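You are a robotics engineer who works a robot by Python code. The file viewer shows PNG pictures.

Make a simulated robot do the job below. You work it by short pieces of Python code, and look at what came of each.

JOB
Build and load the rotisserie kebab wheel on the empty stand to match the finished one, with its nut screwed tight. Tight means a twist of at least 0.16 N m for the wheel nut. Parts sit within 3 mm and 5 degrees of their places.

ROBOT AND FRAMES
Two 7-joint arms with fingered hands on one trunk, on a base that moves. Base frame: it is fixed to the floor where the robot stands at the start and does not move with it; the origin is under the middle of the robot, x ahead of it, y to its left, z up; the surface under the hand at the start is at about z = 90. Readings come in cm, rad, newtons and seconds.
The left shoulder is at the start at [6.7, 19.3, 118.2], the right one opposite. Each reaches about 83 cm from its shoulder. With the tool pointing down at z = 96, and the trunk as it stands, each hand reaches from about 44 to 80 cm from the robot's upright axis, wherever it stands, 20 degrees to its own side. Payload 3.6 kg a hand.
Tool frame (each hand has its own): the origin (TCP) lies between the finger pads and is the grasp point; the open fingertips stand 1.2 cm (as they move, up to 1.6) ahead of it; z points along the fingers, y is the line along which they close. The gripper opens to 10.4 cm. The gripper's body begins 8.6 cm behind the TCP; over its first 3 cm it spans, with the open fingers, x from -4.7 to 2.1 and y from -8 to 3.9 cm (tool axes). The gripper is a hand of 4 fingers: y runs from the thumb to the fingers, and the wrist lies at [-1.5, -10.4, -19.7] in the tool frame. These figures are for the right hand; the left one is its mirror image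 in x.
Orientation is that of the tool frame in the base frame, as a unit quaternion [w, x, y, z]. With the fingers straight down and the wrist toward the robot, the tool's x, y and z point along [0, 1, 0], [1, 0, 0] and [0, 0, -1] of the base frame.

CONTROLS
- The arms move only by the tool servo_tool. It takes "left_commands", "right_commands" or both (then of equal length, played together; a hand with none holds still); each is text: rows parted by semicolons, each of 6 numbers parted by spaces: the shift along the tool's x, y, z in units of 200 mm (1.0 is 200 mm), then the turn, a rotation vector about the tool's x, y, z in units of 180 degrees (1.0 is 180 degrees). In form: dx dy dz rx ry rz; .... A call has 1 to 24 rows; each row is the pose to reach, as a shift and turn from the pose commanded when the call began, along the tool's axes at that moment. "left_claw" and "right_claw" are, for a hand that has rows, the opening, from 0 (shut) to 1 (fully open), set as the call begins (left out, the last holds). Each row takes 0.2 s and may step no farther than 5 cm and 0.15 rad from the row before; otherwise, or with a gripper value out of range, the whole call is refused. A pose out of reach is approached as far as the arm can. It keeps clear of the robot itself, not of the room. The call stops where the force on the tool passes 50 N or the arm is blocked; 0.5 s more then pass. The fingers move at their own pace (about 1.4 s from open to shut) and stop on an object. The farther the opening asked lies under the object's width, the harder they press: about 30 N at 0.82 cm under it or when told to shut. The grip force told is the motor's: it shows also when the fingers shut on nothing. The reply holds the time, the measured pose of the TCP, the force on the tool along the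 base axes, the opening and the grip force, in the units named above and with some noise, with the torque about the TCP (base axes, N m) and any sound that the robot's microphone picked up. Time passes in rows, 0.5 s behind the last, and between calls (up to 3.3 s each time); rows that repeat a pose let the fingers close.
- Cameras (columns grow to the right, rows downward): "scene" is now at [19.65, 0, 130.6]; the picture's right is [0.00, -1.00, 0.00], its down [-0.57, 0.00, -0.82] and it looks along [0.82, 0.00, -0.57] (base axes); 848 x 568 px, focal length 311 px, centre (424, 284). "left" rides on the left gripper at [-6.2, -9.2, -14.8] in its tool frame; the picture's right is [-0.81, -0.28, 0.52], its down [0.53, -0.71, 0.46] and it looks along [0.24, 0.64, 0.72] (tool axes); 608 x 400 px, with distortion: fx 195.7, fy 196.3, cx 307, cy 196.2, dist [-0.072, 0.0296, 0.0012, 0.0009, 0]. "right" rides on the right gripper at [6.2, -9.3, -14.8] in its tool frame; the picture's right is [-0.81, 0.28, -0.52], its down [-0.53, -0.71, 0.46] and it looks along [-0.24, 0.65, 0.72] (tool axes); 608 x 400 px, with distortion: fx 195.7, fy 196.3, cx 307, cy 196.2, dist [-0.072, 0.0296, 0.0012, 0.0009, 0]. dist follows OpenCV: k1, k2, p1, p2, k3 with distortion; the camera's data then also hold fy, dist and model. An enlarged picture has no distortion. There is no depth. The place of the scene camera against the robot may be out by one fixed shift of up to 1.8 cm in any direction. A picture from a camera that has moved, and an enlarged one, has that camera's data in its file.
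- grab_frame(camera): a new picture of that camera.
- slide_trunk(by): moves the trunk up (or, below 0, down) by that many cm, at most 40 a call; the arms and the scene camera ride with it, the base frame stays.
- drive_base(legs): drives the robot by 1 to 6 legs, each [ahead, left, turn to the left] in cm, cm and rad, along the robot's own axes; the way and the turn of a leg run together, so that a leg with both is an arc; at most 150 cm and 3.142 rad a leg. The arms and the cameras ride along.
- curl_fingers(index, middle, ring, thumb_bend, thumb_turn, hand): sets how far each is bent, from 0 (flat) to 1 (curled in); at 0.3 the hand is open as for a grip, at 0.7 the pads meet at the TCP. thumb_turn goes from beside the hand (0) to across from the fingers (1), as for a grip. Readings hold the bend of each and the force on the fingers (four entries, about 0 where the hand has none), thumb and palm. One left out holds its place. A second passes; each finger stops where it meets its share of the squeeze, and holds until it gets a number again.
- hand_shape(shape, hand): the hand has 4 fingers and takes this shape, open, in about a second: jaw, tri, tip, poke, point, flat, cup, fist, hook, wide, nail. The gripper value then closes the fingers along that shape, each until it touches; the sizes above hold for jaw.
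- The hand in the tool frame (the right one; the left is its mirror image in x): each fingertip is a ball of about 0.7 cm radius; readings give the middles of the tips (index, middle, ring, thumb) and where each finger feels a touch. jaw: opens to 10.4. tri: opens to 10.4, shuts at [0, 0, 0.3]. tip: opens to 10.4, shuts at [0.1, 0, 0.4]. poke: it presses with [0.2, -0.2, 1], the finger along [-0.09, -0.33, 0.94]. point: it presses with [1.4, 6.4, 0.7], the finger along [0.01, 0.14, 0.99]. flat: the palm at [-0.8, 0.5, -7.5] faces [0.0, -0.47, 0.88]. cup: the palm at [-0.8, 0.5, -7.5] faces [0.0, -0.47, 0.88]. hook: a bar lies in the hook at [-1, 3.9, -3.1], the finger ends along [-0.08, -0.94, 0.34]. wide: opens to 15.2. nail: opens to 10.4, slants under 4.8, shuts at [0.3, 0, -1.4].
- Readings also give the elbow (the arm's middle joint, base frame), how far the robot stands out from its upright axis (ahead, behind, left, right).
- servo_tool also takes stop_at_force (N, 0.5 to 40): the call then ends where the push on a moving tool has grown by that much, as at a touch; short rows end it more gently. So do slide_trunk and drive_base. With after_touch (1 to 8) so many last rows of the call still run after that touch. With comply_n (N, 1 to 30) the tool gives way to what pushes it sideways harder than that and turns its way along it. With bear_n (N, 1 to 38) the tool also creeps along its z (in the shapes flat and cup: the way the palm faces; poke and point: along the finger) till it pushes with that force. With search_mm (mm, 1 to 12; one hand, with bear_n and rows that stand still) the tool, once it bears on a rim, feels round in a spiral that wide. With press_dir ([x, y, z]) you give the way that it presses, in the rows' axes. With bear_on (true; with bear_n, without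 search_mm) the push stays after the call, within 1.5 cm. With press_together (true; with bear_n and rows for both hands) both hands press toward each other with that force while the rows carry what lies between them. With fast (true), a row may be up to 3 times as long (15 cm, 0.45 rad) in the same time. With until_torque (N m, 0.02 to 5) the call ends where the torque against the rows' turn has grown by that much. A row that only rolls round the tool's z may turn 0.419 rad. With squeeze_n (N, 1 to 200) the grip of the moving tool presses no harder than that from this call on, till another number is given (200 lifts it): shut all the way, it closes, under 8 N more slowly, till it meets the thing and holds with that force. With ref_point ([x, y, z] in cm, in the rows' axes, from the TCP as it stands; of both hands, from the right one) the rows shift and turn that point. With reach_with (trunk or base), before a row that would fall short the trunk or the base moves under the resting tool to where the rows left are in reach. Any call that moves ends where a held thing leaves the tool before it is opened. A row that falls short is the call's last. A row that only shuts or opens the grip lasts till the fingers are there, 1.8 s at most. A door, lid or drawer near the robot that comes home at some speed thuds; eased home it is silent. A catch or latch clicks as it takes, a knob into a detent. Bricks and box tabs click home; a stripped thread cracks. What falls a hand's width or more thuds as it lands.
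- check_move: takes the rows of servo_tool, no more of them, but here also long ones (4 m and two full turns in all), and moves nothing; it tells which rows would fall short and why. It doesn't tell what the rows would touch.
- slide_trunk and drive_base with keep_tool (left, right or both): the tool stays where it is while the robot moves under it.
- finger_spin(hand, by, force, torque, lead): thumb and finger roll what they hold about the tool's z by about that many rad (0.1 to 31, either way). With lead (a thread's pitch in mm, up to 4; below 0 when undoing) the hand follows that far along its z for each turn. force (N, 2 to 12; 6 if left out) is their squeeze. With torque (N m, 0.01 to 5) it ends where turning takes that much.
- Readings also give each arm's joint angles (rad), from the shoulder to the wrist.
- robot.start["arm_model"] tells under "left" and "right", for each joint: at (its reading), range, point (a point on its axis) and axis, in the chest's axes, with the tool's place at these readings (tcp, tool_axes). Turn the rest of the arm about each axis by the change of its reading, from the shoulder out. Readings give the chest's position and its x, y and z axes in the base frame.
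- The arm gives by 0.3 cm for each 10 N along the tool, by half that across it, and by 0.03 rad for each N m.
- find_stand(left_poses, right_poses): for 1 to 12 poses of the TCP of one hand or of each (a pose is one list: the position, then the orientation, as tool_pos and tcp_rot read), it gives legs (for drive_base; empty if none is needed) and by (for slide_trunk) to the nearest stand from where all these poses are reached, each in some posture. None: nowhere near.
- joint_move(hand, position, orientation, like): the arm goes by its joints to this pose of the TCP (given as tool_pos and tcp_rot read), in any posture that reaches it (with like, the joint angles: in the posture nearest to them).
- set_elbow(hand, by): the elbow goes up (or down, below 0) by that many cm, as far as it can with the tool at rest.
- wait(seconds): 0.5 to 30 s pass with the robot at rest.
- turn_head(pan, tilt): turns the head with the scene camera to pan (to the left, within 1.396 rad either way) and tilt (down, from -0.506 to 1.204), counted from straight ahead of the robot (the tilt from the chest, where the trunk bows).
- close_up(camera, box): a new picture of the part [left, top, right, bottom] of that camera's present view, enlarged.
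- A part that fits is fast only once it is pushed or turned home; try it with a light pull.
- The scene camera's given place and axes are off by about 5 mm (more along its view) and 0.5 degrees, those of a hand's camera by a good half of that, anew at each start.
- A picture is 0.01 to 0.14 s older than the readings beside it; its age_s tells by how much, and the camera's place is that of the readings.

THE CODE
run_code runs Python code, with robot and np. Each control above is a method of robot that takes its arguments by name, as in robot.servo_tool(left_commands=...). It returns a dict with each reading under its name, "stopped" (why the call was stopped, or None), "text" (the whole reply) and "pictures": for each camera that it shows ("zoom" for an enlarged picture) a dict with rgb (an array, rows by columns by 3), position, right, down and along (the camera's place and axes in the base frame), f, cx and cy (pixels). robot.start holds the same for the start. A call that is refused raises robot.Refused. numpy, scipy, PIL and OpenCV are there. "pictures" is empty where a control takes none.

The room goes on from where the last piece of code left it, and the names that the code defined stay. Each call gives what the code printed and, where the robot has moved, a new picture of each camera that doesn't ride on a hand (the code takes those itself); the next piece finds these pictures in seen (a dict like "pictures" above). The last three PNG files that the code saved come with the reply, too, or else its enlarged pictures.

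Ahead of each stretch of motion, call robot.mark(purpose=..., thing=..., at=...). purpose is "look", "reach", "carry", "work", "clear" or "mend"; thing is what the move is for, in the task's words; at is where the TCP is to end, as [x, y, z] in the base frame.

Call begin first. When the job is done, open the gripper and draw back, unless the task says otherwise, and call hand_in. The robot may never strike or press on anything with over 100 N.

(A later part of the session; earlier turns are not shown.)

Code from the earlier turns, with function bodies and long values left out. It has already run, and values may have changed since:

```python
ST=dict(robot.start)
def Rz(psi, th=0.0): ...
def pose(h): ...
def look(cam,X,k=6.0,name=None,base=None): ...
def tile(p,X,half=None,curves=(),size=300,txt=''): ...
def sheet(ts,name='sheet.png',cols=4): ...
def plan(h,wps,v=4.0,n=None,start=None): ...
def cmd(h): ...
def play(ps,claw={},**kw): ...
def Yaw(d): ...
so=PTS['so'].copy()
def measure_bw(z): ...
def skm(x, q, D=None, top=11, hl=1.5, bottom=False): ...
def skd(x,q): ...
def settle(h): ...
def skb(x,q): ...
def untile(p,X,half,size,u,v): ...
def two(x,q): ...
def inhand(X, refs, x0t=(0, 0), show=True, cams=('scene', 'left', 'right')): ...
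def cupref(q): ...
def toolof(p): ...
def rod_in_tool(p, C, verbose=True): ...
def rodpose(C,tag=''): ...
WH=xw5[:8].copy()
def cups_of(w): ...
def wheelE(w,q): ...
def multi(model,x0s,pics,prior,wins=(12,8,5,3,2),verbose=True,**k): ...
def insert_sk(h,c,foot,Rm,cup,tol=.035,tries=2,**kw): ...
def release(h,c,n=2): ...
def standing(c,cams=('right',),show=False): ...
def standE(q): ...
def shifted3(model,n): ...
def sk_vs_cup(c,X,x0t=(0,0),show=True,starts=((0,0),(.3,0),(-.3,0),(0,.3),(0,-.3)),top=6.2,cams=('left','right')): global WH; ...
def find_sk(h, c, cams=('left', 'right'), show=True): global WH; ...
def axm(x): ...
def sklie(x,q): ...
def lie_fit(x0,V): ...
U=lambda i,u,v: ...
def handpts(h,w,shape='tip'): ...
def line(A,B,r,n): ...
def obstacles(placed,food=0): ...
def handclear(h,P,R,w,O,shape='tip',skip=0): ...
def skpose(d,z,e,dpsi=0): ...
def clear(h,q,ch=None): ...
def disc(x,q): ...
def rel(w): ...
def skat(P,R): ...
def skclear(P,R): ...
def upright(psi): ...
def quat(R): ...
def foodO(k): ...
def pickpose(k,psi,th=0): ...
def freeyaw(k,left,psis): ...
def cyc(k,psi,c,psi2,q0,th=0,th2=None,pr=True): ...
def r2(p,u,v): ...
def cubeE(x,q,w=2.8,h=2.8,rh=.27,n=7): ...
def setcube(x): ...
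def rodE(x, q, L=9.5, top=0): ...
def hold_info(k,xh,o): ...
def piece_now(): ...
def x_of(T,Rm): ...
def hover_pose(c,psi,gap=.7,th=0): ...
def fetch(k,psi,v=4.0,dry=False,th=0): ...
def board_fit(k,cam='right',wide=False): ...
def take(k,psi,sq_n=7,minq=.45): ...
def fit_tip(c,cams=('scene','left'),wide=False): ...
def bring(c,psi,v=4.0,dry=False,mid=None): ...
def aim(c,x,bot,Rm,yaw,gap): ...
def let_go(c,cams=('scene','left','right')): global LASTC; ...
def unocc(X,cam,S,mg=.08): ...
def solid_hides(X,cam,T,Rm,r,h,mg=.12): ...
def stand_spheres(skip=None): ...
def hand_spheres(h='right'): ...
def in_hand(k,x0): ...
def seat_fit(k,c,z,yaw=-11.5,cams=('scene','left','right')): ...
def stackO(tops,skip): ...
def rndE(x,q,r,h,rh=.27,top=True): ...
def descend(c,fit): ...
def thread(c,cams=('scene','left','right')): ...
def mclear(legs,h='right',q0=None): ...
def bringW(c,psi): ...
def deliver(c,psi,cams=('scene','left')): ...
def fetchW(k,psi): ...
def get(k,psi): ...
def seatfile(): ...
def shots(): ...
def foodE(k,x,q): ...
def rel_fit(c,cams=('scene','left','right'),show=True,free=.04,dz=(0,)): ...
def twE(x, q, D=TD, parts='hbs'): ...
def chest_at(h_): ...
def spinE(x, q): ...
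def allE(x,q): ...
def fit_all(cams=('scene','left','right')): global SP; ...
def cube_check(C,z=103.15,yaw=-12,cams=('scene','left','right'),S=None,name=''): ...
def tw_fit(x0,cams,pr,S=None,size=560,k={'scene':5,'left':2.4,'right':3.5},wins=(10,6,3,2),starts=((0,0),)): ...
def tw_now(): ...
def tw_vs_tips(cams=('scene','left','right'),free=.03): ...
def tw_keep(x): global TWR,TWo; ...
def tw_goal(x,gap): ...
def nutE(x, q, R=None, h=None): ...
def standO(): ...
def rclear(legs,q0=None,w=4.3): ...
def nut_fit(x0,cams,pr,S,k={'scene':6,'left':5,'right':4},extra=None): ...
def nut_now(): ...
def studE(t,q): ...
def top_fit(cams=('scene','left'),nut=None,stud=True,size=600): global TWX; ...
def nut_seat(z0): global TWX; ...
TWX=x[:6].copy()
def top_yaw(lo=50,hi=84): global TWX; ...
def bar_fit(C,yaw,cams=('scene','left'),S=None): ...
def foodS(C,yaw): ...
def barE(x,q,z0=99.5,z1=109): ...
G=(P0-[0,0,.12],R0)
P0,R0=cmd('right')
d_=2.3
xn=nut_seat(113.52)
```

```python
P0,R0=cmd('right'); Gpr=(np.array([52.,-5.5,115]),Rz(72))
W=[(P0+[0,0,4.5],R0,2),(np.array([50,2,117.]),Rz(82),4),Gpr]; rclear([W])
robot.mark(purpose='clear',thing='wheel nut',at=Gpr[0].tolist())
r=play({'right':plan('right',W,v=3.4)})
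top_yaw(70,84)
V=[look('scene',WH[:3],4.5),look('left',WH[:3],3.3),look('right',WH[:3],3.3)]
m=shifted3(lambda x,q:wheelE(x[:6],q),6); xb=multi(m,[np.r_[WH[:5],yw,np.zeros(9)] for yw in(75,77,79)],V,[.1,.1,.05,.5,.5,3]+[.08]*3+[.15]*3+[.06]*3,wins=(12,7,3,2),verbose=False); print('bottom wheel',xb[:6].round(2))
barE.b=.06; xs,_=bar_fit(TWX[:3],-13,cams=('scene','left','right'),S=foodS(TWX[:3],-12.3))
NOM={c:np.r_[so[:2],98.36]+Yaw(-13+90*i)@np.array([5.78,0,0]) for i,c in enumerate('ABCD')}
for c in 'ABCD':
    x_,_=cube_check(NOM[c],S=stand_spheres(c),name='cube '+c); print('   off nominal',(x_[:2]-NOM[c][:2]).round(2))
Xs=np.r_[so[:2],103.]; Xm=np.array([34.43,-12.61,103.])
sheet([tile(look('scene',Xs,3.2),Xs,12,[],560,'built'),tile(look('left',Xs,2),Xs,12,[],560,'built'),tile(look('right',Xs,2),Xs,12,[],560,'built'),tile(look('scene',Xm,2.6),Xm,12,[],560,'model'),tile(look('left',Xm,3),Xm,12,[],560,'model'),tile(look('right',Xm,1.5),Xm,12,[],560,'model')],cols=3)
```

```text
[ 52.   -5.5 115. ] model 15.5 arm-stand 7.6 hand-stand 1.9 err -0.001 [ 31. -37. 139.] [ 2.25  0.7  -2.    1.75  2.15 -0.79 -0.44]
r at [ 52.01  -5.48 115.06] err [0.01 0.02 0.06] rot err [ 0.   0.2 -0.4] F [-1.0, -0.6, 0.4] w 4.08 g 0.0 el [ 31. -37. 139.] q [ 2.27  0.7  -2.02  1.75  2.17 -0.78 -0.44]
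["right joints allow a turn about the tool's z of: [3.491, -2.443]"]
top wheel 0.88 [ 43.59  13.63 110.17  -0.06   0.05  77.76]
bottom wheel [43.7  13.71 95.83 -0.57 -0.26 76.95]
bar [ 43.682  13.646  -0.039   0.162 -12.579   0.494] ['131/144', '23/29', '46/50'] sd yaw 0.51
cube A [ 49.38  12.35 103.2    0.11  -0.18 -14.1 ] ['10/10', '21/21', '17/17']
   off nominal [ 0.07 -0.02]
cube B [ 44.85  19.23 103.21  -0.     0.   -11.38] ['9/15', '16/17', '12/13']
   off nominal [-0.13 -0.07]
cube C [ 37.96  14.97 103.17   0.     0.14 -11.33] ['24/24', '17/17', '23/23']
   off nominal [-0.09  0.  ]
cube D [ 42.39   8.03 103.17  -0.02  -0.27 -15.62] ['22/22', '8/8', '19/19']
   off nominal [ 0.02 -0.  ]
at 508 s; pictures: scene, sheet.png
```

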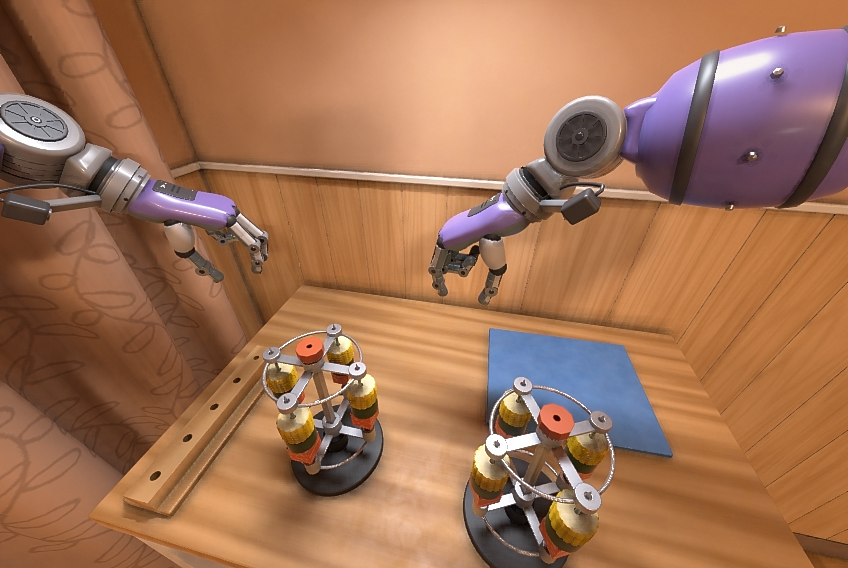

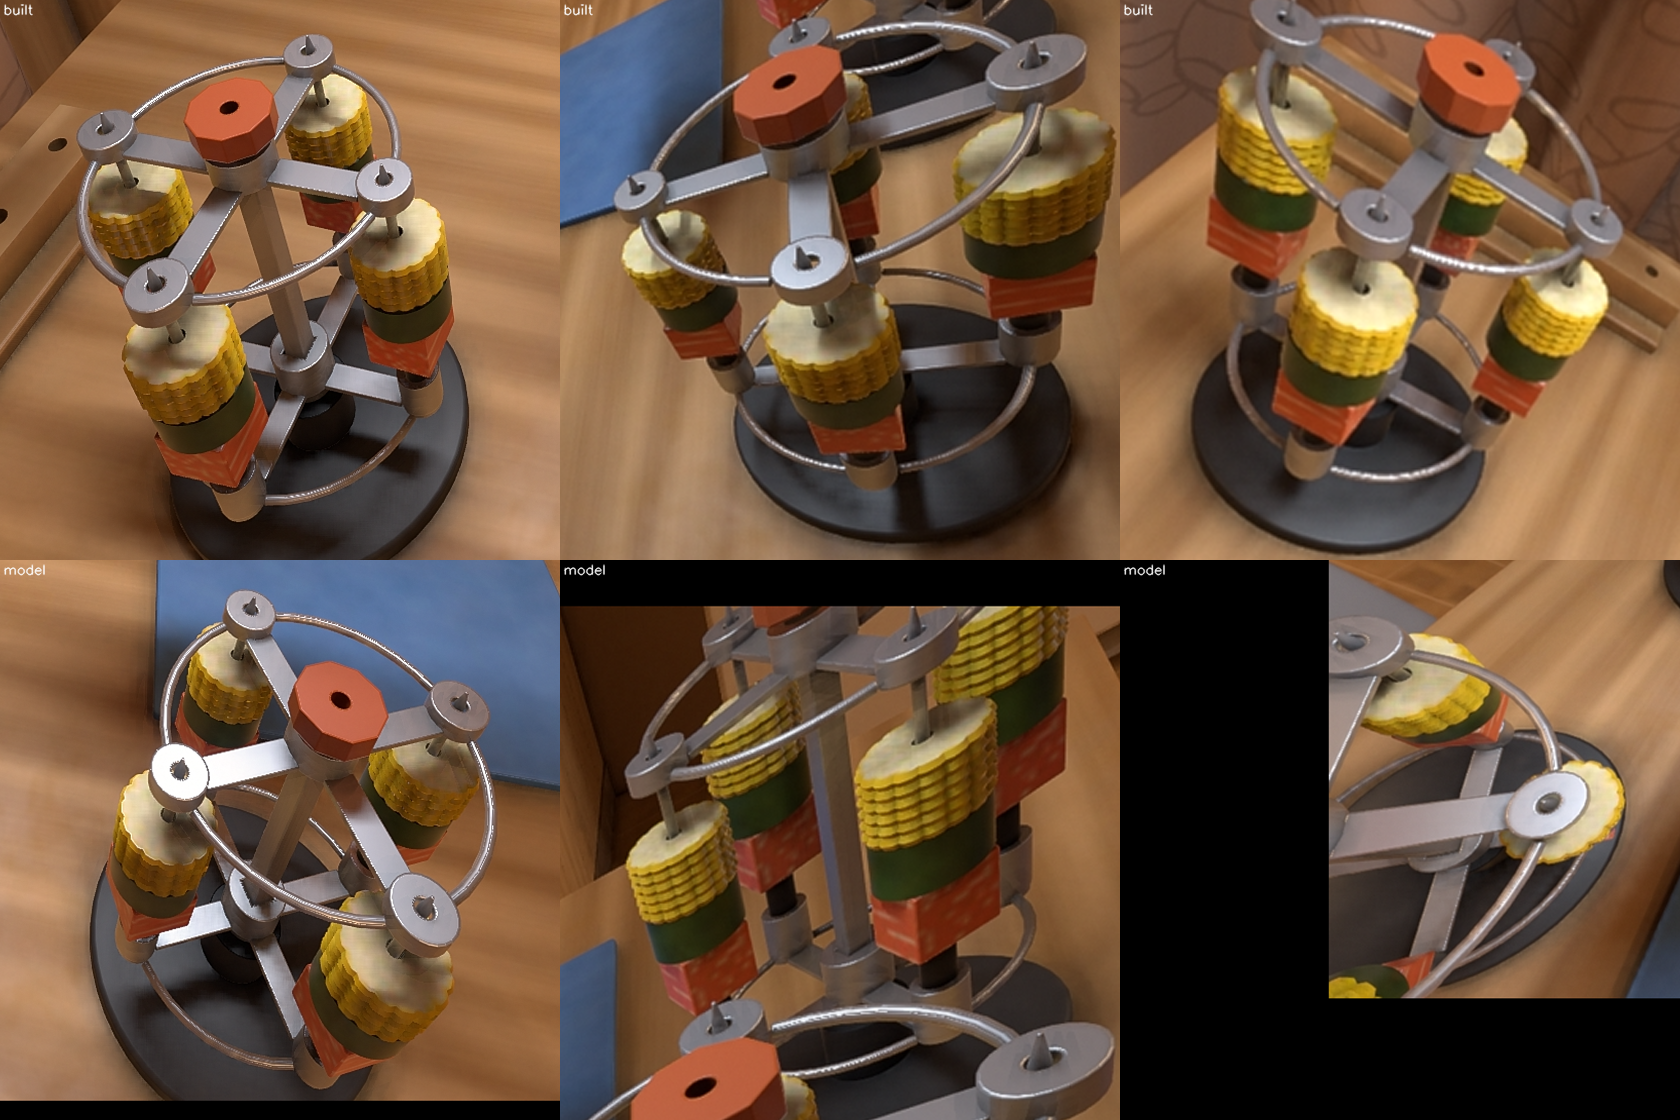

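Request:
hand_in()

```text
Handed in.
```

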